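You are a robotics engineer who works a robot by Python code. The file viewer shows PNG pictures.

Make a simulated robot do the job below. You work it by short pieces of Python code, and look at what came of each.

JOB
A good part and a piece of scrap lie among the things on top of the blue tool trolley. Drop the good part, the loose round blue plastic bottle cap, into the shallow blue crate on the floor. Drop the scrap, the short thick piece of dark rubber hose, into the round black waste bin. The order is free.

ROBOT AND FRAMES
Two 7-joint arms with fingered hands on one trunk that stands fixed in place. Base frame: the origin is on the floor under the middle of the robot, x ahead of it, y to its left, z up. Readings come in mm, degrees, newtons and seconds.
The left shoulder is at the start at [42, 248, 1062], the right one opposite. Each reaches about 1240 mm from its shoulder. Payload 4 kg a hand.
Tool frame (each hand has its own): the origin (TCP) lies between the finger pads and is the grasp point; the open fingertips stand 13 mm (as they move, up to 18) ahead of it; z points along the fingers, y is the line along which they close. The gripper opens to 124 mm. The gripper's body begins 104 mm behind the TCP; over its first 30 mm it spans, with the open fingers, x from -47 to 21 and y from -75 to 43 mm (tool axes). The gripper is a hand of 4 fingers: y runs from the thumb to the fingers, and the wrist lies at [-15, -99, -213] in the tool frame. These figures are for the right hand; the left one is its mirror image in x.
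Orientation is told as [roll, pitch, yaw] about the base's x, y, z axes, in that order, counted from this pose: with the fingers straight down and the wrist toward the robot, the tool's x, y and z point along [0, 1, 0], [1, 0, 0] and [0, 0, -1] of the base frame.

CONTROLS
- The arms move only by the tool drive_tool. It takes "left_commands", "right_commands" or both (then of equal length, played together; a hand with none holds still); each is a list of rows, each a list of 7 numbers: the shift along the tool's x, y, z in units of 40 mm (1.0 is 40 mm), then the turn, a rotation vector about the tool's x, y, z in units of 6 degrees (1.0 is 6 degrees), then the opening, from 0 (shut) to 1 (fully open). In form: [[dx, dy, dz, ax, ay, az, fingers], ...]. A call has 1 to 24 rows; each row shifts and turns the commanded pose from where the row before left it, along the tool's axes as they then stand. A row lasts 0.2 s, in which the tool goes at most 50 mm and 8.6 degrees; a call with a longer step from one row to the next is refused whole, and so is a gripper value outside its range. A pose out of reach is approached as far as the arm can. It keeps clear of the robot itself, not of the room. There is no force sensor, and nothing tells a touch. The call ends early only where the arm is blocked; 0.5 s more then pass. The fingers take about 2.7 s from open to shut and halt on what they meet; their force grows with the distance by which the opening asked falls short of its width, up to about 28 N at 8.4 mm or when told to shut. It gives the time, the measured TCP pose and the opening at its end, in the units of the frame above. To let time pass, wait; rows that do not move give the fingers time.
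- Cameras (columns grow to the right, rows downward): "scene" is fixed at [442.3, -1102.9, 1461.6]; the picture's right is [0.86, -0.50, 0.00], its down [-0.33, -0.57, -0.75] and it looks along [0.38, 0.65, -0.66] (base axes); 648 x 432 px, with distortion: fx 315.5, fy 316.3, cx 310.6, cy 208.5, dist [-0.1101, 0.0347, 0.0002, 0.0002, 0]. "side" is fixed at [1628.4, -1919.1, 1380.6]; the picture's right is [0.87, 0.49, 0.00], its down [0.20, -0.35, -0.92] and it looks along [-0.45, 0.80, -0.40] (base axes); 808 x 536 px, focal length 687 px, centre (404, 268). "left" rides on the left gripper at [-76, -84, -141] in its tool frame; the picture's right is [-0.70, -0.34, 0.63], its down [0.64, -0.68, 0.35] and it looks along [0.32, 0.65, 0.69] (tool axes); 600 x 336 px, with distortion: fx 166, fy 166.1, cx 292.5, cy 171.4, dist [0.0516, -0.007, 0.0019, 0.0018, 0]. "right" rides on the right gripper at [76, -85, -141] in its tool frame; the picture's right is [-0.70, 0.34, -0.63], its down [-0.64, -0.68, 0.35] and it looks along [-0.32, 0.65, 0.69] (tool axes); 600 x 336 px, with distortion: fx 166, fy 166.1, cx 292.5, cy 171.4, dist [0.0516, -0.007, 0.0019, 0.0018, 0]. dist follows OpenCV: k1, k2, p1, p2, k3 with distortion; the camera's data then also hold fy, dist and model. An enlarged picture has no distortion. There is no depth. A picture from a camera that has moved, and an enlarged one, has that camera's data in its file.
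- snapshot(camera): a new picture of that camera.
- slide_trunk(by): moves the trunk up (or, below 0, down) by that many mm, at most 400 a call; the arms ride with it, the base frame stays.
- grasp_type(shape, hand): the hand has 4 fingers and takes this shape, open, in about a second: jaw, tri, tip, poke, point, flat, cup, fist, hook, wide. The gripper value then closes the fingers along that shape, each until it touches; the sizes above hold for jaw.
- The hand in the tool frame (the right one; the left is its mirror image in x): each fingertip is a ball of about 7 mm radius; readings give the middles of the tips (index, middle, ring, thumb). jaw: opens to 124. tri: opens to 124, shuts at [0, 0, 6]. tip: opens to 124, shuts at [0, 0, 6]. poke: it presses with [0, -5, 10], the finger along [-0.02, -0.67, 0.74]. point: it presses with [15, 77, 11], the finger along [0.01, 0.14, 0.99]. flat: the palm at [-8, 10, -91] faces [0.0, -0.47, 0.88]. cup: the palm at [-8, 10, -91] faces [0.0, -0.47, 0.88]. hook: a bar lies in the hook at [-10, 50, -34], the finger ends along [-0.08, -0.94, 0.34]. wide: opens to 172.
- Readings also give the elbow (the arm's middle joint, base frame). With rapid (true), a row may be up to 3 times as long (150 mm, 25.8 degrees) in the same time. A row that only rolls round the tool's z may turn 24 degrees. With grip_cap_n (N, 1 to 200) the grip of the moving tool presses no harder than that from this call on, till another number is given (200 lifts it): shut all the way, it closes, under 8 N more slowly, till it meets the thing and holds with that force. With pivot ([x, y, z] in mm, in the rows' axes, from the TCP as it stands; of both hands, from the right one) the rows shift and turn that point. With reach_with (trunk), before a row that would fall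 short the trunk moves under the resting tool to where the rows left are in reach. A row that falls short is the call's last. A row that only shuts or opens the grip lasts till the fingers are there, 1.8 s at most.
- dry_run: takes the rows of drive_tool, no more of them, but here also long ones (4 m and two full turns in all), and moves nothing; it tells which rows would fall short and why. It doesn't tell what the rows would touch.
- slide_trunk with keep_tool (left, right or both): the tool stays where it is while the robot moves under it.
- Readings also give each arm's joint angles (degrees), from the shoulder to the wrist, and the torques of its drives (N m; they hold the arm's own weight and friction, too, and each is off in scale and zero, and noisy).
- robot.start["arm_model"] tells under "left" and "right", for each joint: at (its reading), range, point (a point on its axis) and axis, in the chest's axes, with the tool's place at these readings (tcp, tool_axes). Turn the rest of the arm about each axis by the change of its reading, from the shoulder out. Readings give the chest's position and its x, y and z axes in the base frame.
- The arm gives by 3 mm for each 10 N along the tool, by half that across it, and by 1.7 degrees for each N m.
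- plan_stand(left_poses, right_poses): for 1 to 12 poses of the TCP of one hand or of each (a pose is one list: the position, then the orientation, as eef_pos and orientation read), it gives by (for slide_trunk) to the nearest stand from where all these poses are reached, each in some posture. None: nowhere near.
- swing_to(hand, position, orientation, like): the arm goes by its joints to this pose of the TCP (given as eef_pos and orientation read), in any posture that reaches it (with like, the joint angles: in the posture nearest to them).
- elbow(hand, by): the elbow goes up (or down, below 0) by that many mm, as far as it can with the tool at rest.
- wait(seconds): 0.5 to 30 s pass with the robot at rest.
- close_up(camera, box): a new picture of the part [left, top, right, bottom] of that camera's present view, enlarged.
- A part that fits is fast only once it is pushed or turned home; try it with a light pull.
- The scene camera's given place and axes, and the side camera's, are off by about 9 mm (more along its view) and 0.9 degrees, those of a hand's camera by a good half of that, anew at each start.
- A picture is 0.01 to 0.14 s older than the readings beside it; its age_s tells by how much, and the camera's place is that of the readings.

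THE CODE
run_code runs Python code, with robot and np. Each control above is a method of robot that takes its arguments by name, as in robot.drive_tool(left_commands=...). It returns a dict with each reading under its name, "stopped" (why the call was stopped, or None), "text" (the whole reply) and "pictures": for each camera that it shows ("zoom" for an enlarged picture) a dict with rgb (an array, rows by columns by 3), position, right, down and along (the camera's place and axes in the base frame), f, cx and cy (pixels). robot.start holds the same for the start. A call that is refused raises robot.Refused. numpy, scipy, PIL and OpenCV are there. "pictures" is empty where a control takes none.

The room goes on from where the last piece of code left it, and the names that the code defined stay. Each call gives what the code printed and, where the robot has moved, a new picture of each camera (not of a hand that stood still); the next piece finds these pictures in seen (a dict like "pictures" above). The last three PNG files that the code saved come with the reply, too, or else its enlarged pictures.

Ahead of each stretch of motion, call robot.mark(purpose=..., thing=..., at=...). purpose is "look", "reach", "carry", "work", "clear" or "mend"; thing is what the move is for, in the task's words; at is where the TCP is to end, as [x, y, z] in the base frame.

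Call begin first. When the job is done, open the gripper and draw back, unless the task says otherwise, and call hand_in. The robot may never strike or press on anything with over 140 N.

Request:
begin()

```text
The code runs in /workdir/runs/start0.
time_s: 0.0
left_eef_pos: [876.4, 3.7, 1140.5]
left_orientation: [0.1, 0.1, -0.1]
left_opening: 123.4
left_shape: jaw
left_fingertips: [[-7.7, 69.1, 5.0], [9.9, 69.1, 5.5], [26.0, 69.7, -0.3], [0.5, -68.7, 0.2]]
left_joint angles: [93.1, 9.8, -42.6, 79.0, 38.0, -108.8, 41.3]
left_joint torques: [61.17, 2.06, 11.5, 1.26, -0.24, 0.16, 0.2]
left_elbow: [558.6, 311.7, 1035.9]
right_eef_pos: [555.4, -715.4, 1117.2]
right_orientation: [0.0, 0.2, 0.0]
right_opening: 124.1
right_shape: jaw
right_fingertips: [[7.6, 68.6, 5.1], [-9.4, 68.7, 4.7], [-25.2, 68.9, -0.2], [-0.3, -69.7, 1.2]]
right_joint angles: [23.9, 83.5, 24.5, 102.2, 84.4, -93.5, 9.3]
right_joint torques: [18.45, 40.56, 13.05, -0.97, 0.18, 0.37, 0.19]
right_elbow: [85.1, -765.4, 1028.5]
trunk travel left (down, up): [-225.0, 253.0]
chest position: [7.8, -4.3, 1066.2]
chest axes: [[0.9875, 0.0009, -0.1579], [-0.0002, 1.0, 0.0043], [0.1579, -0.0042, 0.9874]]
at 0 s; pictures: scene, right, left, side
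```

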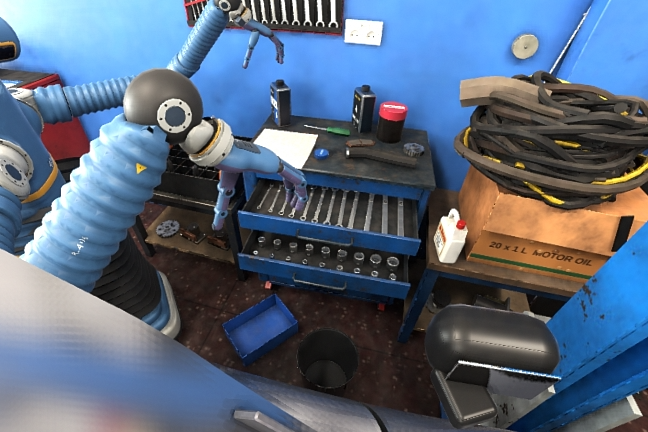

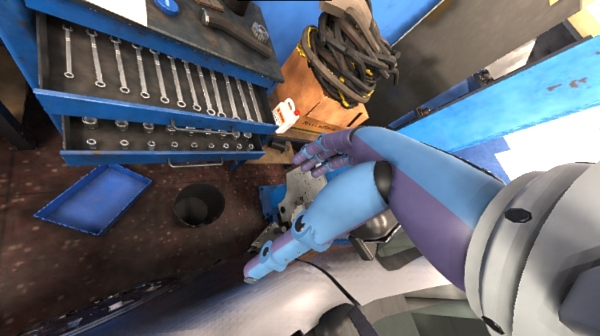

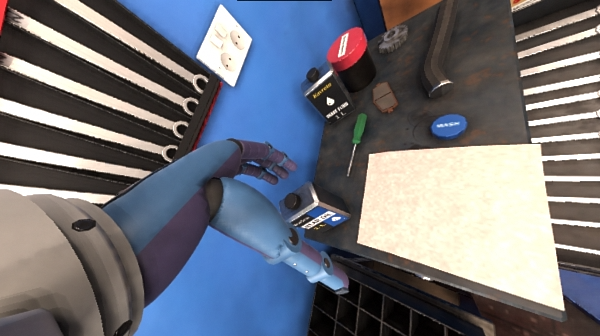

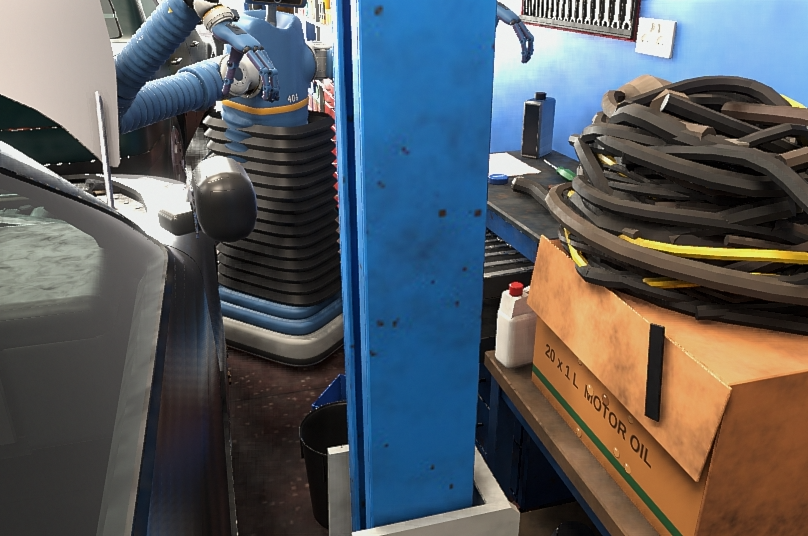

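```python
import numpy as np, cv2
from PIL import Image
print(robot.start.keys())
for k,v in robot.start['pictures'].items():
    print(k,{a:(b if a!='rgb' else b.shape) for a,b in v.items()})
print(robot.start['arm_model'])
z1=robot.close_up(camera='scene',box=[290,100,440,200])
z2=robot.close_up(camera='left',box=[380,0,520,160])
z3=robot.close_up(camera='scene',box=[200,280,380,400])
for z in (z1,z2,z3): print({a:(b if a!='rgb' else b.shape) for a,b in z['pictures']['zoom'].items()})
```

```text
dict_keys(['stopped', 'text', 'time_s', 'left_eef_pos', 'left_orientation', 'left_opening', 'left_shape', 'left_fingertips', 'left_joint angles', 'left_joint torques', 'left_elbow', 'right_eef_pos', 'right_orientation', 'right_opening', 'right_shape', 'right_fingertips', 'right_joint angles', 'right_joint torques', 'right_elbow', 'trunk travel left (down, up)', 'chest position', 'chest axes', 'pictures', 'arm_model'])
scene {'position': array([  442.3, -1102.9,  1461.6]), 'right': array([ 0.8649, -0.502 ,  0.    ]), 'down': array([-0.3336, -0.5748, -0.7472]), 'along': array([ 0.3751,  0.6462, -0.6646]), 'f': 315.5, 'cx': 310.6, 'cy': 208.5, 'fy': 316.3, 'dist': array([-0.1101,  0.0347,  0.0002,  0.0002,  0.    ]), 'model': 'radial', 'age_s': 0.078, 'rgb': (432, 648, 3)}
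right {'position': array([ 471.4, -638.1, 1258.7]), 'right': array([ 0.338 , -0.697 ,  0.6325]), 'down': array([-0.6818, -0.6446, -0.346 ]), 'along': array([ 0.6488, -0.3143, -0.6931]), 'f': 166.0, 'cx': 292.5, 'cy': 171.4, 'fy': 166.1, 'dist': array([ 0.0516, -0.007 ,  0.0019,  0.0018,  0.    ]), 'model': 'radial', 'age_s': 0.037, 'rgb': (336, 600, 3)}
left {'position': array([ 791.3,  -71.7, 1282.1]), 'right': array([-0.3385, -0.6958, -0.6333]), 'down': array([-0.6819,  0.6452, -0.3445]), 'along': array([ 0.6484,  0.3154, -0.693 ]), 'f': 166.0, 'cx': 292.5, 'cy': 171.4, 'fy': 166.1, 'dist': array([ 0.0516, -0.007 ,  0.0019,  0.0018,  0.    ]), 'model': 'radial', 'age_s': 0.043, 'rgb': (336, 600, 3)}
side {'position': array([ 1628.4, -1919.1,  1380.6]), 'right': array([0.8717, 0.49  , 0.    ]), 'down': array([ 0.195 , -0.347 , -0.9174]), 'along': array([-0.4495,  0.7997, -0.398 ]), 'f': 687.2, 'cx': 404.0, 'cy': 268.0, 'age_s': 0.065, 'rgb': (536, 808, 3)}
{'left': {'at': [93.1, 9.77, -42.58, 79.01, 37.96, -108.84, 41.29], 'range': [[-66.0, 170.0], [-23.0, 147.0], [-147.0, 147.0], [2.0, 144.0], [-164.0, 164.0], [-115.0, 115.0], [-172.0, 172.0]], 'point': [[34.5, 167.3, 0.7], [34.6, 252.6, 0.3], [188.1, 279.0, 9.3], [548.8, 316.4, 57.5], [623.1, 231.9, 168.3], [706.9, 29.8, 410.5], [746.7, 29.5, 372.5]], 'axis': [[-0.0007, -1.0, 0.0043], [-0.0591, 0.0043, 0.9982], [-0.9839, -0.1692, -0.0575], [0.1642, -0.7286, -0.665], [-0.2569, 0.6193, -0.7419], [-0.4564, -0.7545, -0.4717], [-0.7232, 0.0057, 0.6906]], 'slides': [False, False, False, False, False, False, False], 'tcp': [839.2, 13.2, 216.2], 'tool_axes': [[0.0009, 1.0, -0.0073], [0.9868, 0.0003, 0.162], [0.162, -0.0074, -0.9868]]}, 'right': {'at': [23.87, 83.49, 24.53, 102.16, 84.41, -93.51, 9.3], 'range': [[-66.0, 170.0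], [-23.0, 147.0], [-147.0, 147.0], [2.0, 144.0], [-164.0, 164.0], [-115.0, 115.0], [-172.0, 172.0]], 'point': [[34.3, -158.2, 2.1], [34.2, -243.5, 2.4], [41.4, -398.5, -13.0], [82.2, -762.0, -21.8], [186.7, -772.3, 96.1], [394.5, -718.1, 341.9], [434.3, -718.5, 303.9]], 'axis': [[-0.0007, -1.0, 0.0043], [-0.9124, -0.0011, -0.4092], [0.0457, -0.994, -0.0992], [-0.7488, -0.0998, 0.6552], [0.6367, 0.1661, 0.753], [0.1101, -0.9861, 0.1244], [0.7228, -0.0065, -0.691]], 'slides': [False, False, False, False, False, False, False], 'tcp': [526.7, -704.8, 147.4], 'tool_axes': [[0.0016, 1.0, -0.0078], [0.9869, -0.0003, 0.1614], [0.1614, -0.0079, -0.9869]]}}
{'position': array([  442.3, -1102.9,  1461.6]), 'right': array([ 0.8649, -0.502 ,  0.    ]), 'down': array([-0.3336, -0.5748, -0.7472]), 'along': array([ 0.3751,  0.6462, -0.6646]), 'f': 1325.1, 'cx': 87.6, 'cy': 470.3, 'age_s': 0.078, 'rgb': (436, 648, 3)}
{'position': array([ 791.3,  -71.7, 1282.1]), 'right': array([-0.3385, -0.6958, -0.6333]), 'down': array([-0.6819,  0.6452, -0.3445]), 'along': array([ 0.6484,  0.3154, -0.693 ]), 'f': 362.0, 'cx': -21.7, 'cy': 356.1, 'age_s': 0.043, 'rgb': (332, 600, 3)}
{'position': array([  442.3, -1102.9,  1461.6]), 'right': array([ 0.8649, -0.502 ,  0.    ]), 'down': array([-0.3336, -0.5748, -0.7472]), 'along': array([ 0.3751,  0.6462, -0.6646]), 'f': 1065.7, 'cx': 398.0, 'cy': -242.4, 'age_s': 0.078, 'rgb': (436, 648, 3)}
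at 0 s; pictures: 002_zoom.png, 003_zoom.png, 004_zoom.png
```

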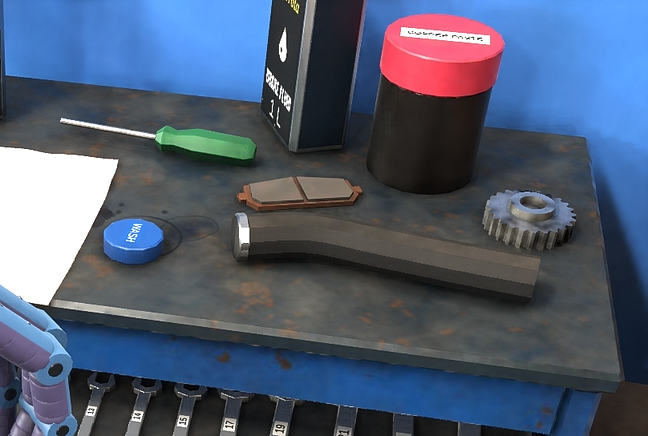

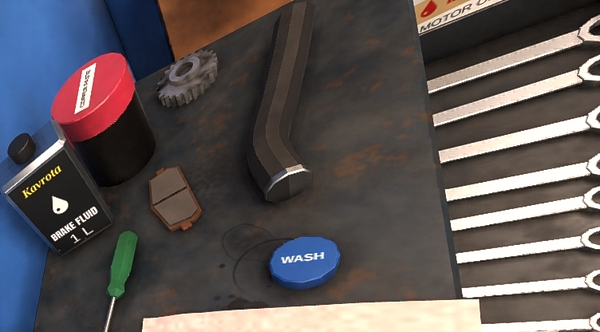

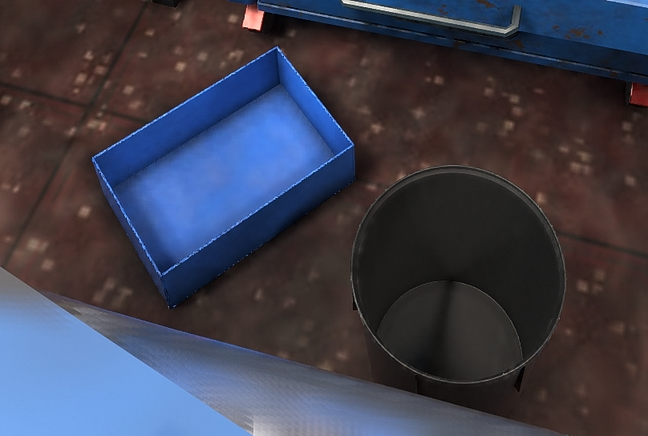

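```python
P0=robot.start['pictures']
def ray(c,u,v):
    if 'dist' in c and c.get('dist') is not None:
        K=np.array([[c['f'],0,c['cx']],[0,c.get('fy',c['f']),c['cy']],[0,0,1.]])
        p=cv2.undistortPointsIter(np.array([[[u,v]]],float),K,np.array(c['dist'],float),None,None,(3,100,1e-9))[0,0]
    else:
        p=[(u-c['cx'])/c['f'],(v-c['cy'])/c['f']]
    d=np.array(c['right'])*p[0]+np.array(c['down'])*p[1]+np.array(c['along'])
    return np.array(c['position'],float),d/np.linalg.norm(d)
def onz(c,u,v,z):
    o,d=ray(c,u,v); return o+d*(z-o[2])/d[2]
def tri(obs):
    A=np.zeros((3,3));b=np.zeros(3);R=[]
    for c,u,v in obs:
        o,d=ray(c,u,v);M=np.eye(3)-np.outer(d,d);A+=M;b+=M@o;R.append((o,M))
    p=np.linalg.solve(A,b)
    return p.round(1),[round(float(np.linalg.norm(M@(p-o))),1) for o,M in R]
def proj(c,p):
    q=np.array(p,float)-c['position'];x=q@c['right']/(q@c['along']);y=q@c['down']/(q@c['along'])
    if 'dist' in c:
        k1,k2,p1,p2,k3=c['dist'];r2=x*x+y*y;s=1+k1*r2+k2*r2*r2+k3*r2**3
        x,y=x*s+2*p1*x*y+p2*(r2+2*x*x),y*s+p1*(r2+2*y*y)+2*p2*x*y
    return np.array([c['cx']+c['f']*x,c['cy']+c.get('fy',c['f'])*y])
Z1,Z2,Z3=[z['pictures']['zoom'] for z in (z1,z2,z3)]
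z4=robot.close_up(camera='right',box=[130,0,300,90]);Z4=z4['pictures']['zoom']
z5=robot.close_up(camera='right',box=[20,140,250,260]);Z5=z5['pictures']['zoom']
z6=robot.close_up(camera='side',box=[470,130,600,230]);Z6=z6['pictures']['zoom']
print(tri([(Z1,133,233),(Z2,304,258)]))
print(tri([(Z1,441,36),(Z2,87,87)]))
print(tri([(Z1,61,120),(P0['left'],348,176)]))
print(tri([(Z1,532,202),(Z2,181,68)]))
print(tri([(Z1,299,187),(Z2,172,196)]))
```

```text
(array([ 985.4, -251.8,  845.4]), [3.1, 3.1])
(array([1310.2, -257.1,  962.7]), [9.1, 9.1])
(array([1041. ,  -21.6,  837.5]), [2.2, 2.2])
(array([1328.2, -390. ,  854. ]), [10.7, 10.7])
(array([1175.3, -243.7,  835.1]), [5.1, 5.1])
at 0 s; pictures: 005_zoom.png, 006_zoom.png, 007_zoom.png
```

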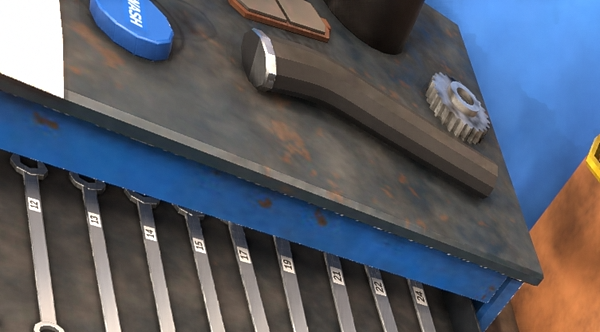

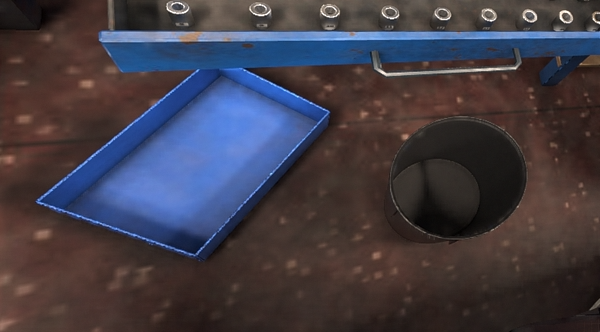

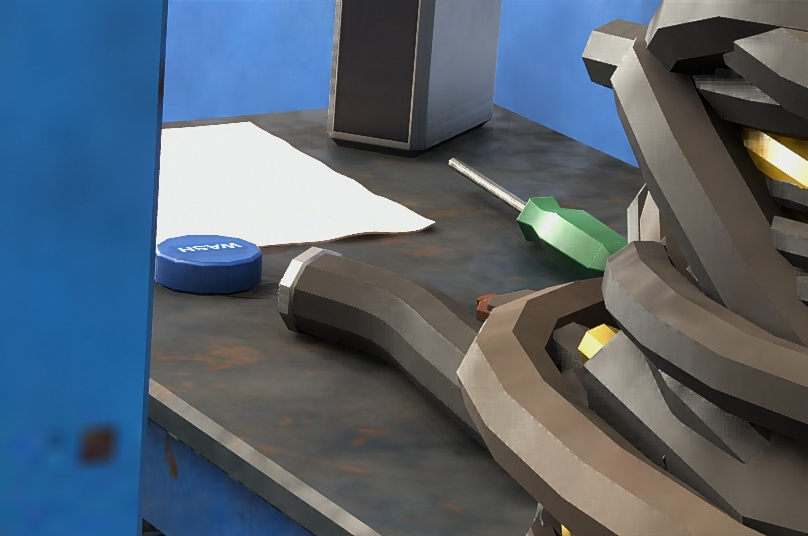

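```python
Z7=robot.close_up(camera='left',box=[410,55,500,155])['pictures']['zoom']
Z8=robot.close_up(camera='scene',box=[305,125,425,185])['pictures']['zoom']
Z9=robot.close_up(camera='left',box=[330,110,600,336])['pictures']['zoom']
```

```text
at 0 s; pictures: 008_zoom.png, 009_zoom.png, 010_zoom.png
```

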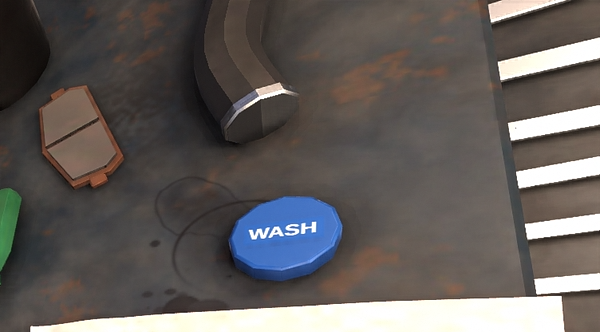

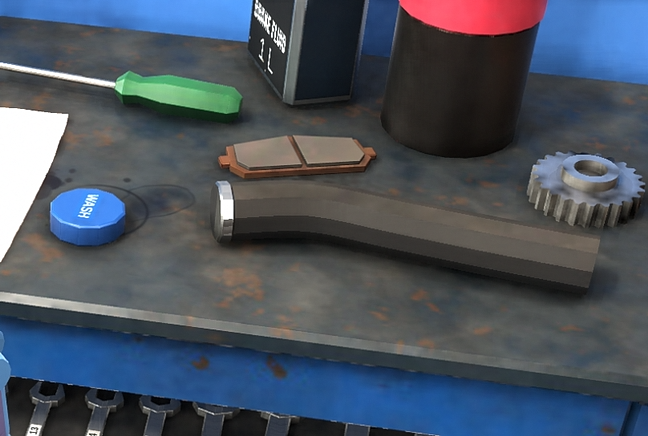

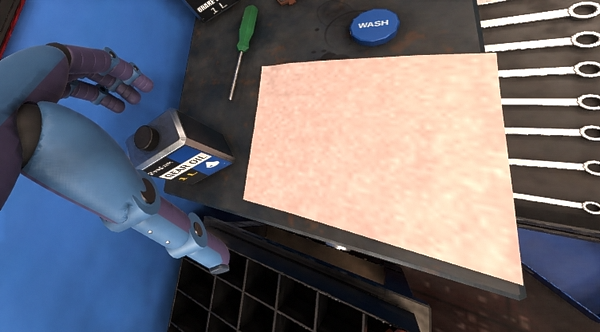

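```python
Z10=robot.close_up(camera='scene',box=[220,160,440,320])['pictures']['zoom']
Z11=robot.close_up(camera='right',box=[0,0,320,190])['pictures']['zoom']
Z12=robot.close_up(camera='side',box=[200,280,520,536])['pictures']['zoom']
```

```text
at 0 s; pictures: 011_zoom.png, 012_zoom.png, 013_zoom.png
```

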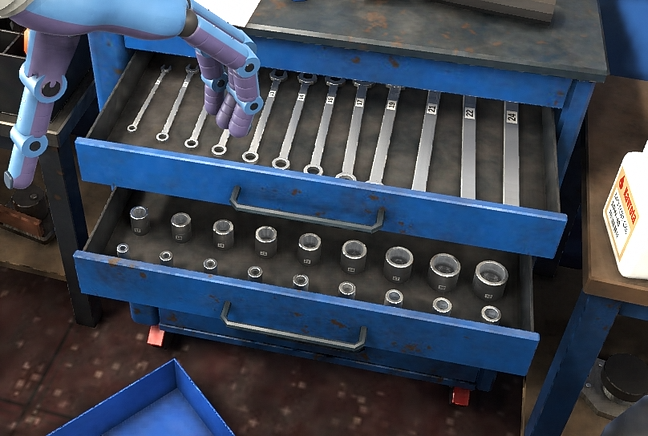

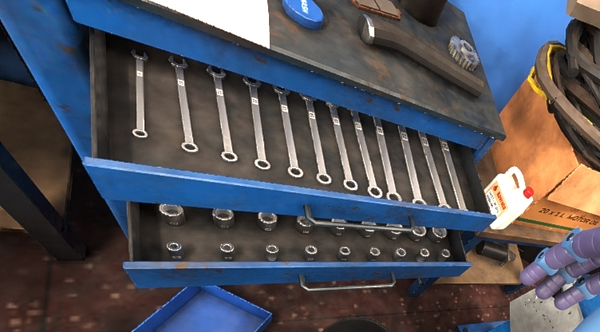

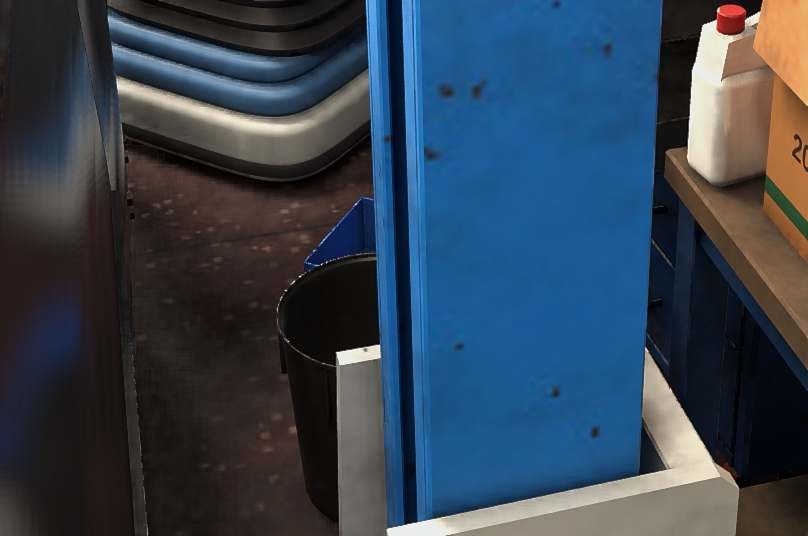

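```python
from scipy.optimize import least_squares
from scipy.spatial.transform import Rotation as Rot
pts={
'cap':[('s',Z8,87,207),('l',Z7,285,232),('r',Z4,132,13),('d',Z6,208,248)],
'gear':[('s',Z8,590,168),('l',Z2,180,67),('r',Z4,464,96)],
'sdtip':[('s',Z1,61,120),('l',Z9,231,99),('d',Z6,451,161)],
'trFR':[('s',Z1,621,381),('r',Z4,543,275)],
'paperBR':[('s',Z8,69,114),('l',Z7,31,327),('d',Z6,435,223)],
'paperFR':[('s',Z1,50,305),('l',Z7,562,296),('r',Z4,64,98)],
'paperBL':[('l',Z9,244,198),('d',Z6,250,122)],
'cr2':[('s',Z3,353,145),('r',Z5,329,112)],
'cr3':[('s',Z3,163,275),('r',Z5,198,256),('d',Z12,305,263)],
'cr4':[('s',Z3,93,159),('r',Z5,38,201),('d',Z12,363,197)],
'cr1':[('s',Z3,276,47),('r',Z11,203,286)],
'd1L':[('s',Z10,76,139),('r',Z11,84,158)],
'd1R':[('s',Z10,567,215),('r',Z11,496,216)],
'd2L':[('s',Z10,74,252),('r',Z11,123,263)],
'd2R':[('s',Z10,540,334),('r',Z11,471,263)],
'pad':[('s',Z8,297,151),('l',Z7,73,134)],
'w1':[('s',Z10,132,128),('r',Z11,139,133),('l',Z9,591,205)],
'red':[('s',Z1,444,36),('l',Z2,86,88)],
'jug':[('s',P0['scene'],461,223),('d',Z12,731,12)],
'hoseA':[('s',Z8,217,213),('l',Z7,260,120),('r',Z4,254,60)],
}
cams=['s','l','r','d'];sig={'s':(9,.9),'d':(9,.9),'l':(5,.5),'r':(5,.5)}
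def adj(c,x):
    c=dict(c);R=Rot.from_rotvec(np.radians(x[3:6])).as_matrix()
    c['position']=np.array(c['position'])+x[:3]
    for k in('right','down','along'):c[k]=R@np.array(c[k])
    return c
names=list(pts)
x0=np.concatenate([np.zeros(24)]+[tri([o[1:] for o in pts[n]])[0] for n in names])
def res(x,show=False):
    r=[]
    for i,k in enumerate(cams):
        r+=list(x[6*i:6*i+3]/(sig[k][0]/1.5))+list(x[6*i+3:6*i+6]/(sig[k][1]/1.5))
    for j,n in enumerate(names):
        p=x[24+3*j:27+3*j];ee=[]
        for k,c,u,v in pts[n]:
            i=cams.index(k);e=proj(adj(c,x[6*i:6*i+6]),p)-[u,v];r+=list(e/1.5);ee.append((k,e.round(1).tolist()))
        if show:print(n,p.round(1),ee)
    return np.array(r)
S=least_squares(res,x0,loss='soft_l1');res(S.x,True);print(S.x[:24].reshape(4,6).round(2))
CA={k:S.x[6*i:6*i+6] for i,k in enumerate(cams)}
```

```text
cap [ 984.1 -245.8  859.8] [('s', [-0.0, 0.5]), ('l', [-0.0, 0.3]), ('r', [0.6, -0.7]), ('d', [-0.2, 0.0])]
gear [1324.  -382.4  869.9] [('s', [0.5, -0.5]), ('l', [1.9, 2.2]), ('r', [0.1, -0.2])]
sdtip [1034.4  -23.1  858.6] [('s', [0.7, -0.5]), ('l', [-0.5, 0.6]), ('d', [-0.4, 0.2])]
trFR [1229.8 -588.9  841.2] [('s', [0.2, -1.3]), ('r', [-0.7, 2.5])]
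paperBR [1053.9 -102.7  846.8] [('s', [-0.6, 0.1]), ('l', [0.1, -0.4]), ('d', [0.2, 0.0])]
paperFR [ 877.1 -287.9  844.1] [('s', [-1.3, 0.1]), ('l', [-0.2, -0.8]), ('r', [-0.2, 0.3])]
paperBL [888.5  57.8 843.6] [('l', [0.3, 0.2]), ('d', [0.1, -0.0])]
cr2 [ 780.8 -424.5   89.7] [('s', [0.1, -0.1]), ('r', [-0.1, 0.2])]
cr3 [ 488.8 -466.7   92. ] [('s', [0.0, 1.2]), ('r', [-0.2, -0.7]), ('d', [0.4, -0.6])]
cr4 [ 460.6 -269.3   89. ] [('s', [0.3, -0.6]), ('r', [-0.1, 0.7]), ('d', [-0.1, 0.2])]
cr1 [ 738.3 -266.1  147.6] [('s', [-0.9, 0.5]), ('r', [0.9, -3.8])]
d1L [ 628.1 -303.8  764.7] [('s', [0.8, -0.6]), ('r', [-0.4, 0.8])]
d1R [1077.4 -699.7  765.7] [('s', [-0.2, 0.4]), ('r', [0.4, -0.9])]
d2L [ 588.3 -347.1  614.3] [('s', [0.5, -0.3]), ('r', [-0.3, 0.5])]
d2R [1041.1 -743.8  613.1] [('s', [-0.2, 0.4]), ('r', [0.5, -1.1])]
pad [1173.2 -237.1  850.3] [('s', [-0.1, 0.1]), ('l', [-0.1, -0.2])]
w1 [ 718.7 -252.1  705.4] [('s', [0.3, -0.3]), ('r', [0.9, -0.1]), ('l', [-0.0, 1.7])]
red [1306.1 -250.3  978.4] [('s', [-0.2, 0.3]), ('l', [-0.4, -0.3])]
jug [1221.2 -727.8  792. ] [('s', [-0.1, 0.7]), ('d', [0.1, -0.2])]
hoseA [1058.1 -297.8  862.4] [('s', [0.0, 0.0]), ('l', [-0.2, -0.5]), ('r', [-0.6, 0.2])]
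[[-1.61  0.46 10.54 -0.19 -1.05  0.62]
 [ 2.68  0.33  1.54  0.12  0.07  0.02]
 [-1.56 -1.27 -3.65 -0.07  0.16  0.03]
 [-0.64  2.5  -1.86 -0.37 -0.31 -0.17]]
at 0 s; pictures: none, as the robot has not moved
```

```python
def A(k,c): return adj(c,CA[k])
np.set_printoptions(suppress=True,precision=1,linewidth=150)
# cap
for uv in [(50,208),(125,207),(87,188),(88,227)]: print('cap s',onz(A('s',Z8),*uv,859.5))
for uv in [(229,240),(342,226),(290,196),(280,269)]: print('cap l',onz(A('l',Z7),*uv,859.5))
print('cap side h',np.linalg.norm(np.array([984,-246,852])-Z6['position'])/Z6['f'])
# hose centre line
for uv in [(222,212),(260,210),(310,210),(350,218),(400,227),(500,245),(594,262)]: print('hose s',onz(A('s',Z8),*uv,863))
for uv in [(287,182),(270,150),(275,115),(283,80),(292,40),(299,5)]: print('hose l',onz(A('l',Z2),*uv,863))
for uv in [(260,60),(300,72),(335,85),(400,122),(490,180)]: print('hose r',onz(A('r',Z4),*uv,863))
print('hose dia', np.linalg.norm(np.array([1150,-400,863])-Z8['position']), Z8['f'])
a=ray(A('s',Z8),450,207)[1];b=ray(A('s',Z8),440,264)[1];print(np.linalg.norm(a-b)*np.linalg.norm(np.array([1160,-410,863])-Z8['position']))
# bin rim
rs=[(352,270),(365,215),(400,182),(455,166),(510,180),(550,220),(565,275),(555,325),(520,368),(465,384),(410,368),(370,328)]
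rr=[(391,180),(400,148),(425,126),(463,116),(500,128),(521,152),(527,180),(517,209),(490,231),(455,239),(420,231),(398,207)]
rd=[(277,312),(290,284),(325,262),(370,254),(285,340),(310,359),(335,366)]
def rb(x):
    r=[]
    for c,l in ((A('s',Z3),rs),(A('r',Z5),rr),(A('d',Z12),rd)):
        for uv in l: r.append(np.linalg.norm(onz(c,*uv,x[2])[:2]-x[:2])-x[3])
    return r
B=least_squares(rb,[700,-700,280,120]);print('bin',B.x,np.abs(B.fun).max())
print('bin floor',onz(A('s',Z3),450,345,5),onz(A('r',Z5),435,198,5))
print('crate floor',onz(A('s',Z3),281,83,4),onz(A('s',Z3),276,47,90),onz(A('s',Z3),170,306,0),onz(A('s',Z3),355,180,0))
print('mirror',tri([(A('s',P0['scene']),492,345),(A('d',P0['side']),222,198)]))
print('base',[onz(A('s',P0['scene']),*uv,30) for uv in [(180,322),(170,340),(166,278)]],[onz(A('d',Z12),*uv,10) for uv in [(125,140),(280,182),(370,135)]])
print('handle',tri([(A('s',Z10),224,322),(A('r',Z11),305,289)]),tri([(A('s',Z10),358,348),(A('r',Z11),392,286)]))
print('handle1',tri([(A('s',Z10),235,206),(A('r',Z11),314,223)]),tri([(A('s',Z10),374,230),(A('r',Z11),410,229)]))
print('table leg',onz(A('s',Z10),88,325,0), onz(A('r',Z11),75,260,0))
print('d2 bottom',tri([(A('s',Z10),82,292),(A('r',Z11),137,288)]))
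for z in (600,700,800,900):
    print('car',z,[onz(A('s',P0['scene']),*uv,z)[:2] for uv in [(215,365),(300,388),(370,404),(440,420)]],[onz(A('r',P0['right']),*uv,z)[:2] for uv in [(0,325),(100,298),(200,268),(240,255)]])
```

```text
cap s [ 961.2 -233.8  859.5]
cap s [1008.3 -257.2  859.5]
cap s [ 998.  -222.7  859.5]
cap s [ 971.9 -267.6  859.5]
cap l [1003.2 -225.6  859.5]
cap l [ 966.  -263.6  859.5]
cap l [1001.7 -265.4  859.5]
cap l [ 967.1 -226.4  859.5]
cap side h 0.5074952479965149
hose s [1061.3 -299.2  863. ]
hose s [1086.3 -309.5  863. ]
hose s [1117.2 -325.8  863. ]
hose s [1135.5 -347.4  863. ]
hose s [1158.9 -372.9  863. ]
hose s [1204.7 -423.   863. ]
hose s [1246.6 -469.   863. ]
hose l [1064.  -301.8  863. ]
hose l [1111.8 -325.6  863. ]
hose l [1145.9 -362.7  863. ]
hose l [1178.3 -402.3  863. ]
hose l [1217.1 -449.5  863. ]
hose l [1253.7 -492.6  863. ]
hose r [1064.9 -299.1  863. ]
hose r [1100.6 -315.4  863. ]
hose r [1131.7 -333.4  863. ]
hose r [1179.6 -383.5  863. ]
hose r [1248.4 -473.7  863. ]
hose dia 1163.283997998769 1668.7
37.942639139712
bin [ 773.1 -695.9  263.6  119.1] 3.2885893597119065
bin floor [ 782.4 -686.8    5. ] [ 774.5 -692.8    5. ]
crate floor [ 752.1 -237.7    4. ] [ 752.9 -229.6   90. ] [ 486.6 -465.1   -0. ] [ 780.1 -429.9    0. ]
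mirror (array([  795.5, -1066.6,  1006.1]), [5.7, 5.7])
base [array([ 276.1, -121. ,   30. ]), array([ 210.2, -193.9,   30. ]), array([267.4, 187.1,  30. ])] [array([-106.6, -223. ,   10. ]), array([ 233.4, -199.2,   10. ]), array([280.9,  15.6,  10. ])]
handle (array([ 722.4, -517.8,  577. ]), [0.2, 0.2]) (array([ 850.9, -632.5,  573.6]), [1.8, 1.8])
handle1 (array([ 761. , -477.5,  735. ]), [0.2, 0.2]) (array([ 892.7, -583.5,  726. ]), [0.3, 0.3])
table leg [650.7 -10.6  -0. ] [651.6  -8.5   0. ]
d2 bottom (array([ 585.2, -352. ,  535.4]), [1.1, 1.1])
car 600 [array([ 396. , -683.1]), array([ 572. , -845.7]), array([ 707.3, -967.6]), array([  835.3, -1087.2])] [array([ 313.8, -551.4]), array([ 385.5, -645.5]), array([ 511.1, -799.6]), array([ 595.7, -896.7])]
car 700 [array([ 401.1, -731.2]), array([ 556.9, -875.2]), array([ 676.7, -983.1]), array([  790.1, -1089. ])] [array([ 337.7, -564.8]), array([ 398.3, -644.5]), array([ 504.8, -775.1]), array([ 576.5, -857.4])]
car 800 [array([ 406.3, -779.3]), array([ 541.9, -904.6]), array([ 646.2, -998.5]), array([  744.8, -1090.7])] [array([ 361.5, -578.3]), array([ 411.2, -643.6]), array([ 498.5, -750.7]), array([ 557.3, -818.2])]
car 900 [array([ 411.4, -827.4]), array([ 526.8, -934. ]), array([  615.6, -1014. ]), array([  699.6, -1092.5])] [array([ 385.3, -591.7]), array([ 424.1, -642.7]), array([ 492.2, -726.2]), array([ 538.1, -778.9])]
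at 0 s; pictures: none, as the robot has not moved
```

```python
R0=np.array([[0,1,0],[1,0,0],[0,0,-1.]]).T
def o2R(o): return Rot.from_euler('xyz',o,degrees=True).as_matrix()@R0
def R2o(R): return Rot.from_matrix(R@R0.T).as_euler('xyz',degrees=True)
def rv(ax,deg): ax=np.array(ax,float); return Rot.from_rotvec(ax/np.linalg.norm(ax)*np.radians(deg)).as_matrix()
def row(p0,Ra,p1,Rb,g):
    return [*map(float,Ra.T@(np.array(p1)-p0)/40),*map(float,np.degrees(Rot.from_matrix(Ra.T@Rb).as_rotvec())/6),float(g)]
st=robot.start
pR=np.array(st['right_eef_pos']);RR=o2R(st['right_orientation'])
for name,p,R in [('cap',[984,-246,862],o2R([0,0,0])),('cap',[984,-246,862],o2R([0,-10,0])),('hose',[1155,-370,865],o2R([0,0,42])),('hose',[1155,-370,865],o2R([0,-20,42])),('hose',[1155,-370,865],o2R([20,-20,42])),('hose',[1155,-370,865],o2R([-20,-20,42])),('crate',[530,-380,130],o2R([0,0,0])),('crate',[560,-380,130],o2R([0,-20,-20]))]:
    print(name,R2o(R),R[:,2].round(2).tolist(),robot.plan_stand(right_poses=[[*map(float,p),*map(float,R2o(R))]])['text'])
    print('   ',robot.dry_run(right_commands=[row(pR,RR,p,R,1)])['text'])
```

```text
cap [0. 0. 0.] [0.0, 0.0, -1.0] by: -100.0
    every row is in reach
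right fingertips at the last pose, as now bent (base frame): [[1054.0, -236.0, 860.0], [1054.0, -253.0, 860.0], [1055.0, -270.0, 865.0], [916.0, -244.0, 864.0]]
cap [  0. -10.   0.] [0.17, 0.0, -0.98] by: 0.0
    every row is in reach
right fingertips at the last pose, as now bent (base frame): [[1053.0, -236.0, 872.0], [1053.0, -253.0, 872.0], [1054.0, -270.0, 878.0], [917.0, -244.0, 852.0]]
hose [ 0.  0. 42.] [0.0, 0.0, -1.0] by: None
    right hand would fall short: row 1 (row 1: the arm is stretched; short by 82.0 mm and 5.0 degrees; no clear posture reaches the last pose from here; with reach_with the robot looks for a place from which the rows are in reach)
right fingertips at the last pose, as now bent (base frame): [[1202.0, -316.0, 864.0], [1213.0, -329.0, 864.0], [1225.0, -341.0, 869.0], [1104.0, -415.0, 868.0]]
hose [ -0. -20.  42.] [0.25, 0.23, -0.94] by: None
    right hand would fall short: row 1 (row 1: the arm is stretched; short by 32.0 mm and 2.0 degrees; the last pose is in reach with the trunk moved by -150.0 mm; with reach_with the robot looks for a place from which the rows are in reach)
right fingertips at the last pose, as now bent (base frame): [[1200.0, -318.0, 888.0], [1211.0, -331.0, 888.0], [1222.0, -344.0, 893.0], [1108.0, -412.0, 844.0]]
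hose [ 20. -20.  42.] [0.01, 0.47, -0.88] by: None
    right hand would fall short: row 1 (row 1: the arm is stretched; short by 110.0 mm and 8.0 degrees; no clear posture reaches the last pose from here; with reach_with the robot looks for a place from which the rows are in reach)
right fingertips at the last pose, as now bent (base frame): [[1198.0, -318.0, 891.0], [1210.0, -328.0, 885.0], [1223.0, -340.0, 885.0], [1107.0, -411.0, 844.0]]
hose [-20. -20.  42.] [0.47, -0.04, -0.88] by: -200.0
    every row is in reach
right fingertips at the last pose, as now bent (base frame): [[1202.0, -319.0, 886.0], [1211.0, -332.0, 891.0], [1218.0, -345.0, 901.0], [1108.0, -412.0, 844.0]]
crate [0. 0. 0.] [0.0, 0.0, -1.0] by: -100.0
    every row is in reach
right fingertips at the last pose, as now bent (base frame): [[602.0, -370.0, 127.0], [602.0, -387.0, 127.0], [603.0, -404.0, 132.0], [464.0, -378.0, 131.0]]
crate [ -0. -20. -20.] [0.32, -0.12, -0.94] by: -100.0
    every row is in reach
right fingertips at the last pose, as now bent (base frame): [[628.0, -394.0, 151.0], [622.0, -410.0, 151.0], [616.0, -425.0, 156.0], [502.0, -356.0, 107.0]]
at 0 s; pictures: scene, side
```

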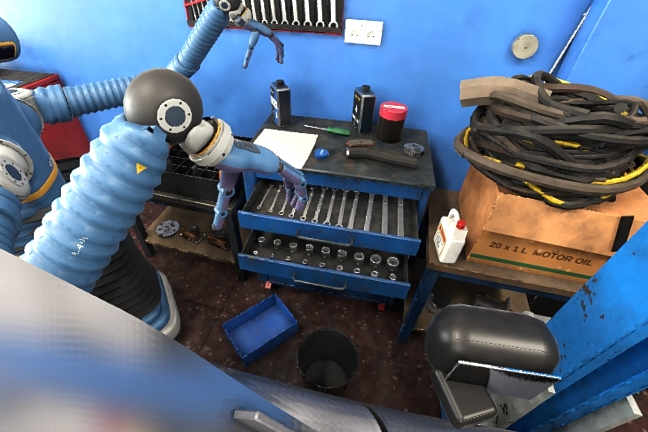

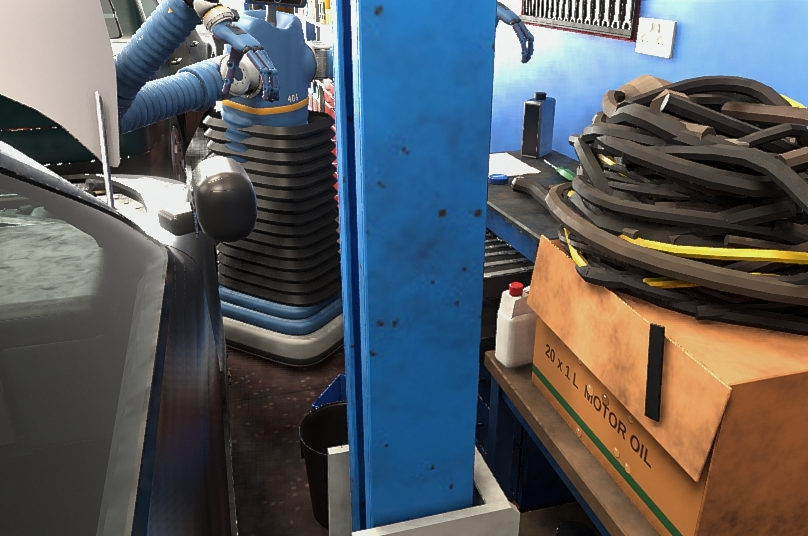

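```python
Z13=robot.close_up(camera='side',box=[0,0,400,300])['pictures']['zoom']
Z14=robot.close_up(camera='right',box=[0,150,450,336])['pictures']['zoom']
Z15=robot.close_up(camera='scene',box=[0,200,400,432])['pictures']['zoom']
AM=st['arm_model']
def fk(q,side='right',cp=None,ca=None):
    m=AM[side];cp=np.array(st['chest position'] if cp is None else cp);ca=np.array(st['chest axes'] if ca is None else ca).T
    R=np.eye(3);t=np.zeros(3);P=[];AX=[]
    for i in range(7):
        p=np.array(m['point'][i]);a=np.array(m['axis'][i])
        P.append(cp+ca@(R@p+t));AX.append(ca@R@a)
        Ri=rv(a,q[i]-m['at'][i]);t=R@(p-Ri@p)+t;R=R@Ri
    return cp+ca@(R@np.array(m['tcp'])+t),ca@R@np.array(m['tool_axes']).T,np.array(P),np.array(AX)
p,R,P,AX=fk(st['right_joint angles']);print(p,R2o(R));print(P)
print(R.T@(P[5]-p),R.T@AX[6])
d=robot.dry_run(right_commands=[row(pR,RR,[984,-246,862],o2R([0,0,0]),1)]);print({k:v for k,v in d.items() if k!='pictures'})
```

```text
[ 551.3 -709.  1125.7] [-0.3 -0.2  0. ]
[[  42.  -162.5 1062.2]
 [  42.  -247.8 1062.1]
 [  46.7 -402.7 1045.1]
 [  85.7 -766.1 1028.5]
 [ 207.5 -776.7 1128.4]
 [ 451.5 -723.1 1338.5]
 [ 484.8 -723.3 1294.7]]
[ -15.   -99.1 -213.2] [0.  0.6 0.8]
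{'stopped': None, 'text': 'every row is in reach\nright fingertips at the last pose, as now bent (base frame): [[1054.0, -236.0, 860.0], [1054.0, -253.0, 860.0], [1055.0, -270.0, 865.0], [916.0, -244.0, 864.0]]', 'every row is in reach': '', 'right fingertips at the last pose, as now bent (base frame)': [[1054.0, -236.0, 860.0], [1054.0, -253.0, 860.0], [1055.0, -270.0, 865.0], [916.0, -244.0, 864.0]]}
at 0 s; pictures: scene, side, 031_zoom.png, 032_zoom.png, 033_zoom.png
```

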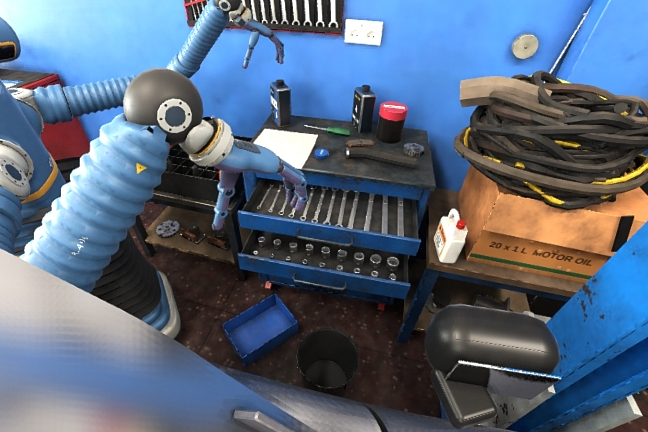

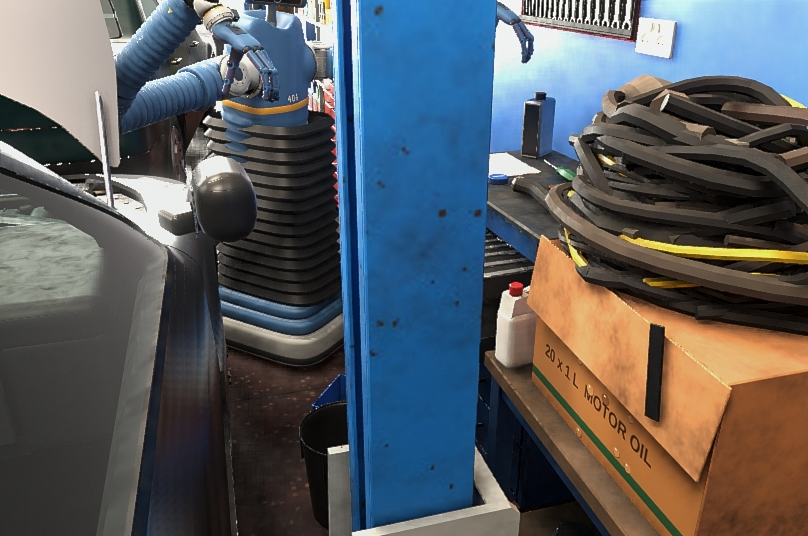

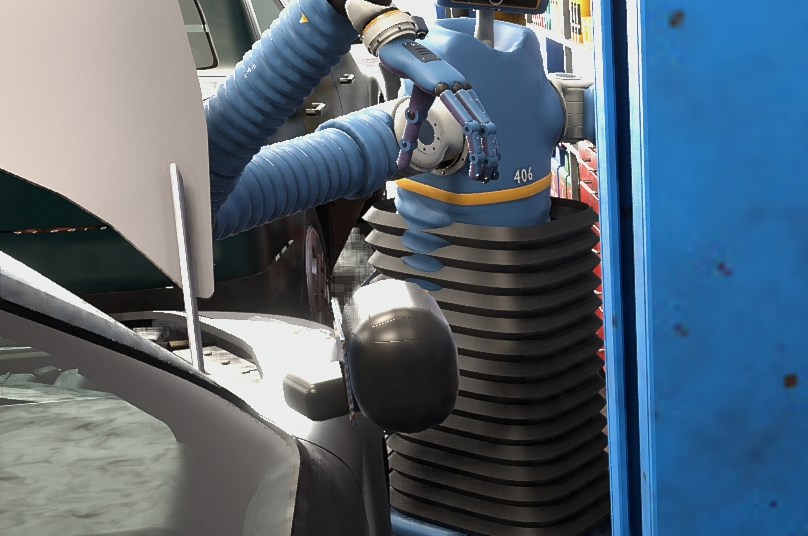

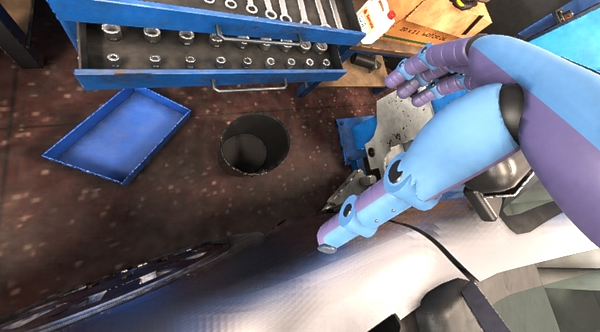

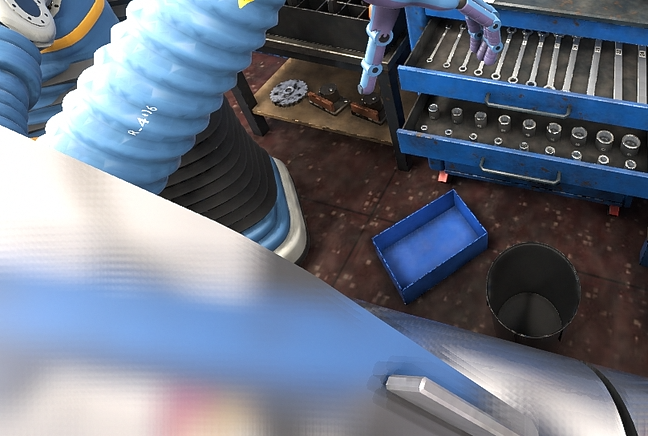

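```python
O=np.array([588.3,-347.1,0]);T=np.array([0.7523,-0.6589,0]);N=np.array([-0.6589,-0.7523,0])
def tnz(p): q=np.array(p,float)-O; return np.stack([q@T,q@N,q[...,2]],-1)
for z in (300,450,600,750):
    print('car r',z,[tnz(onz(A('r',Z14),*uv,z))[:2].round().tolist() for uv in [(2,322),(60,292),(130,266),(200,244),(280,226),(325,218)]])
print('trolley',tnz([[1229.8,-588.9,841],[877,-288,844],[628,-304,765],[1077,-700,765],[722,-518,577],[761,-477,735],[650,-10,0],[773,-696,264],[795,-1066,1006],[1221,-728,792],[42,-248,1062]]))
for uv in [(222,280),(226,330),(230,400),(232,470),(212,240)]:
    o,d=ray(A('d',P0['side']),*uv);print('car d',[tnz(o+d*(x-o[0])/d[0]).round().tolist() for x in (100,300,500,700)])
for uv in [(215,365),(260,377),(300,388),(370,404)]:
    print('car s',[tnz(onz(A('s',P0['scene']),*uv,z)).round().tolist() for z in (600,700,800,900)])
BOX={'trolley':([-10,-620,0],[650,-228,844]),'dr1':([0,-240,685],[602,-56,767]),'dr2':([0,-240,533],[604,2,616]),
 'h1':([205,-60,715],[395,-12,745]),'h2':([205,0,565],[395,45,590]),'car':([-700,385,0],[1500,1500,830]),
 'blk':([-800,-700,0],[-150,-270,800]),'bench':([690,-700,0],[1500,-60,600]),'mirror':([570,320,920],[700,520,1090]),'hood':([50,560,900],[330,1500,1800])}
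def dbox(p,b):
    q=tnz(p);lo,hi=map(np.array,b);d=np.maximum(lo-q,q-hi)
    return np.linalg.norm(np.maximum(d,0),axis=-1)+np.minimum(d.max(-1),0)
def spheres(q,cp=None,ca=None):
    p,R,P,AX=fk(q,cp=cp,ca=ca);S=[]
    for s in np.linspace(.2,1,7):S.append((*(P[1]+(P[3]-P[1])*s),68))
    for s in np.linspace(0,1,8):S.append((*(P[3]+(P[5]-P[3])*s),72-14*s))
    for v,r in (([-15,-66,-170],50),([-12,-25,-115],45),([76,-85,-141],30),([-10,35,-75],35),([0,-45,-70],25),([-10,65,-35],25)):S.append((*(p+R@np.array(v)),r))
    return np.array(S)
def clear(q,**k):
    S=spheres(q,**k);return {n:int((dbox(S[:,:3],b)-S[:,3]).min()) for n,b in BOX.items()}
def swivel(P):
    a=P[5]-P[1];a/=np.linalg.norm(a);dn=np.array([0,0,-1.]);dn-=a*(dn@a);dn/=np.linalg.norm(dn);out=np.cross(dn,a)
    e=P[3]-P[1];return np.degrees(np.arctan2(e@out,e@dn))
LO,HI=np.array(AM['right']['range']).T
def ik(p,R,sw,q0):
    def f(q):
        pp,RR_,P,_=fk(q);return np.r_[pp-p,300*Rot.from_matrix(RR_@R.T).as_rotvec(),0.5*((swivel(P)-sw+180)%360-180)]
    r=least_squares(f,np.clip(q0,LO+1,HI-1),bounds=(LO,HI));return r.x,np.linalg.norm(r.fun[:6])
q0=np.array(st['right_joint angles']);print('swivel0',swivel(fk(q0)[2]),clear(q0))
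for name,p,R in [('precap',[984,-246,960],o2R([0,0,25])),('cap',[984,-246,862],o2R([0,0,25])),('mid',[520,-450,850],o2R([0,0,20])),('mid2',[490,-430,500],o2R([0,0,20])),('crate',[540,-390,110],o2R([0,0,20]))]:
    q=q0
    for sw in (50,80,110,130,150,170):
        q,e=ik(np.array(p,float),R,sw,q);P=fk(q)[2];c=clear(q)
        print(name,sw,q.round(),round(e,1),round(swivel(P)),P[3].round(),{k:v for k,v in c.items() if v<120})
```

```text
car r 300 [[-153.0, 397.0], [-84.0, 384.0], [20.0, 388.0], [157.0, 403.0], [372.0, 449.0], [536.0, 492.0]]
car r 450 [[-113.0, 381.0], [-55.0, 370.0], [33.0, 373.0], [148.0, 386.0], [330.0, 425.0], [468.0, 462.0]]
car r 600 [[-73.0, 366.0], [-25.0, 357.0], [46.0, 359.0], [140.0, 370.0], [288.0, 402.0], [400.0, 431.0]]
car r 750 [[-32.0, 350.0], [4.0, 343.0], [59.0, 345.0], [132.0, 353.0], [246.0, 378.0], [332.0, 401.0]]
trolley [[ 641.9 -240.8  841. ]
 [ 178.2 -234.7  844. ]
 [   1.5  -58.6  765. ]
 [ 600.2  -56.5  765. ]
 [ 213.2   40.5  577. ]
 [ 215.5  -16.1  735. ]
 [-175.7 -294.3    0. ]
 [ 368.8  140.8  264. ]
 [ 629.2  404.6 1006. ]
 [ 727.  -130.3  792. ]
 [-476.3  285.4 1062. ]]
car d [[-326.0, 369.0, 420.0], [-45.0, 386.0, 546.0], [235.0, 403.0, 671.0], [516.0, 419.0, 797.0]]
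car d [[-320.0, 376.0, 236.0], [-40.0, 392.0, 386.0], [239.0, 407.0, 535.0], [519.0, 423.0, 685.0]]
car d [[-307.0, 391.0, -36.0], [-29.0, 405.0, 149.0], [249.0, 419.0, 334.0], [527.0, 432.0, 519.0]]
car d [[-286.0, 415.0, -325.0], [-11.0, 426.0, -102.0], [265.0, 436.0, 121.0], [540.0, 447.0, 344.0]]
car d [[-310.0, 387.0, 570.0], [-32.0, 401.0, 676.0], [246.0, 415.0, 782.0], [525.0, 430.0, 888.0]]
car s [[77.0, 379.0, 600.0], [112.0, 412.0, 700.0], [148.0, 445.0, 800.0], [183.0, 478.0, 900.0]]
car s [[206.0, 382.0, 600.0], [227.0, 414.0, 700.0], [248.0, 447.0, 800.0], [268.0, 479.0, 900.0]]
car s [[316.0, 386.0, 600.0], [324.0, 418.0, 700.0], [332.0, 450.0, 800.0], [340.0, 482.0, 900.0]]
car s [[498.0, 388.0, 600.0], [486.0, 420.0, 700.0], [473.0, 452.0, 800.0], [460.0, 484.0, 900.0]]
swivel0 56.687299724484646 {'trolley': 557, 'dr1': 480, 'dr2': 578, 'h1': 472, 'h2': 585, 'car': 126, 'blk': 609, 'bench': 748, 'mirror': 292, 'hood': -10}
precap 50 [ 83.  28. -44.  69.  59. -82.   2.] 0.0 50 [ 503. -469.  960.] {}
precap 80 [100.  36. -78.  69.  81. -65.   8.] 0.0 80 [ 484. -523. 1077.] {}
precap 110 [ 119.   34. -115.   69.  107.  -48.    7.] 0.0 110 [ 468. -511. 1206.] {}
precap 130 [ 130.   28. -137.   69.  129.  -37.   -1.] 0.0 130 [ 461. -467. 1281.] {}
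precap 150 [ 133.   23. -147.   69.  143.  -33.   -9.] 0.2 140 [ 460. -436. 1312.] {}
precap 170 [ 133.   23. -147.   69.  143.  -33.   -9.] 0.5 140 [ 460. -435. 1311.] {}
cap 50 [ 76.  28. -43.  70.  56. -76.   1.] 0.0 50 [ 485. -473.  904.] {'trolley': 27}
cap 80 [ 93.  37. -78.  70.  77. -60.   9.] 0.0 80 [ 479. -529. 1024.] {'trolley': 27}
cap 110 [ 113.   35. -115.   70.  101.  -42.    9.] 0.0 110 [ 478. -517. 1157.] {'trolley': 27}
cap 130 [ 124.   28. -137.   70.  123.  -31.    2.] 0.0 130 [ 480. -473. 1234.] {'trolley': 27}
cap 150 [ 127.   24. -147.   70.  139.  -27.   -7.] 0.2 140 [ 481. -440. 1266.] {'trolley': 27}
cap 170 [ 127.   24. -147.   70.  139.  -27.   -7.] 0.5 140 [ 482. -440. 1266.] {'trolley': 27}
mid 50 [ 12.  55.  18. 133.  67. -91.  11.] 0.0 50 [  91. -682.  778.] {'car': -123}
mid 80 [-18.  80.  32. 133.  75. -64.  20.] 0.0 80 [  38. -763.  986.] {'car': 83, 'hood': 87}
mid 110 [-66.  85.  76. 133.  76. -57.  22.] 0.4 88 [  35. -769. 1051.] {'hood': 86}
mid 130 [-66.  85.  76. 133.  76. -57.  23.] 0.8 88 [  35. -769. 1051.] {'hood': 86}
mid 150 [-66.  85.  76. 133.  76. -57.  23.] 1.2 89 [  35. -769. 1051.] {'hood': 86}
mid 170 [-66.  85.  75. 133.  76. -57.  23.] 1.6 89 [  35. -769. 1051.] {'hood': 86}
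mid2 50 [-12.  36.   9. 122.  42. -64.  -9.] 0.0 50 [ -70. -556.  657.] {'dr2': 47, 'car': -245}
mid2 80 [-12.  61.  -8. 122.  41. -45.  16.] 0.0 80 [ -14. -700.  809.] {'dr2': 47, 'car': -128}
mid2 110 [ 43.  82. -77. 122.  24. -30.  54.] 0.0 110 [ 110. -757.  975.] {'dr2': 47, 'car': -68, 'hood': 64}
mid2 130 [ 106.   76. -147.  122.    6.  -27.   81.] 0.2 125 [ 187. -748. 1049.] {'dr2': 47, 'car': -32, 'hood': 15}
mid2 150 [ 105.   76. -147.  122.    6.  -27.   81.] 0.8 125 [ 188. -748. 1048.] {'dr2': 47, 'car': -33, 'hood': 14}
mid2 170 [ 105.   76. -147.  122.    5.  -27.   81.] 1.5 125 [ 189. -748. 1048.] {'dr2': 47, 'car': -33, 'hood': 14}
crate 50 [  6.  26. -17.  69.  47. -25. -29.] 0.0 50 [  51. -465.  588.] {'car': -129}
crate 80 [ 16.  40. -49.  69.  32. -14.  12.] 0.0 80 [ 120. -558.  650.] {'car': -154}
crate 110 [ 37.  46. -88.  69. -26. -12.  97.] 0.0 110 [ 225. -594.  718.] {'car': -112}
crate 130 [  51.   43. -115.   69.  -44.  -19.  132.] 0.0 130 [ 302. -581.  758.] {'car': -51}
crate 150 [  63.   37. -139.   69.  -47.  -28.  153.] 0.0 150 [ 374. -541.  787.] {'car': 26}
crate 170 [  66.   34. -147.   69.  -46.  -31.  159.] 0.4 157 [ 397. -520.  794.] {'car': 56}
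at 0 s; pictures: none, as the robot has not moved
```

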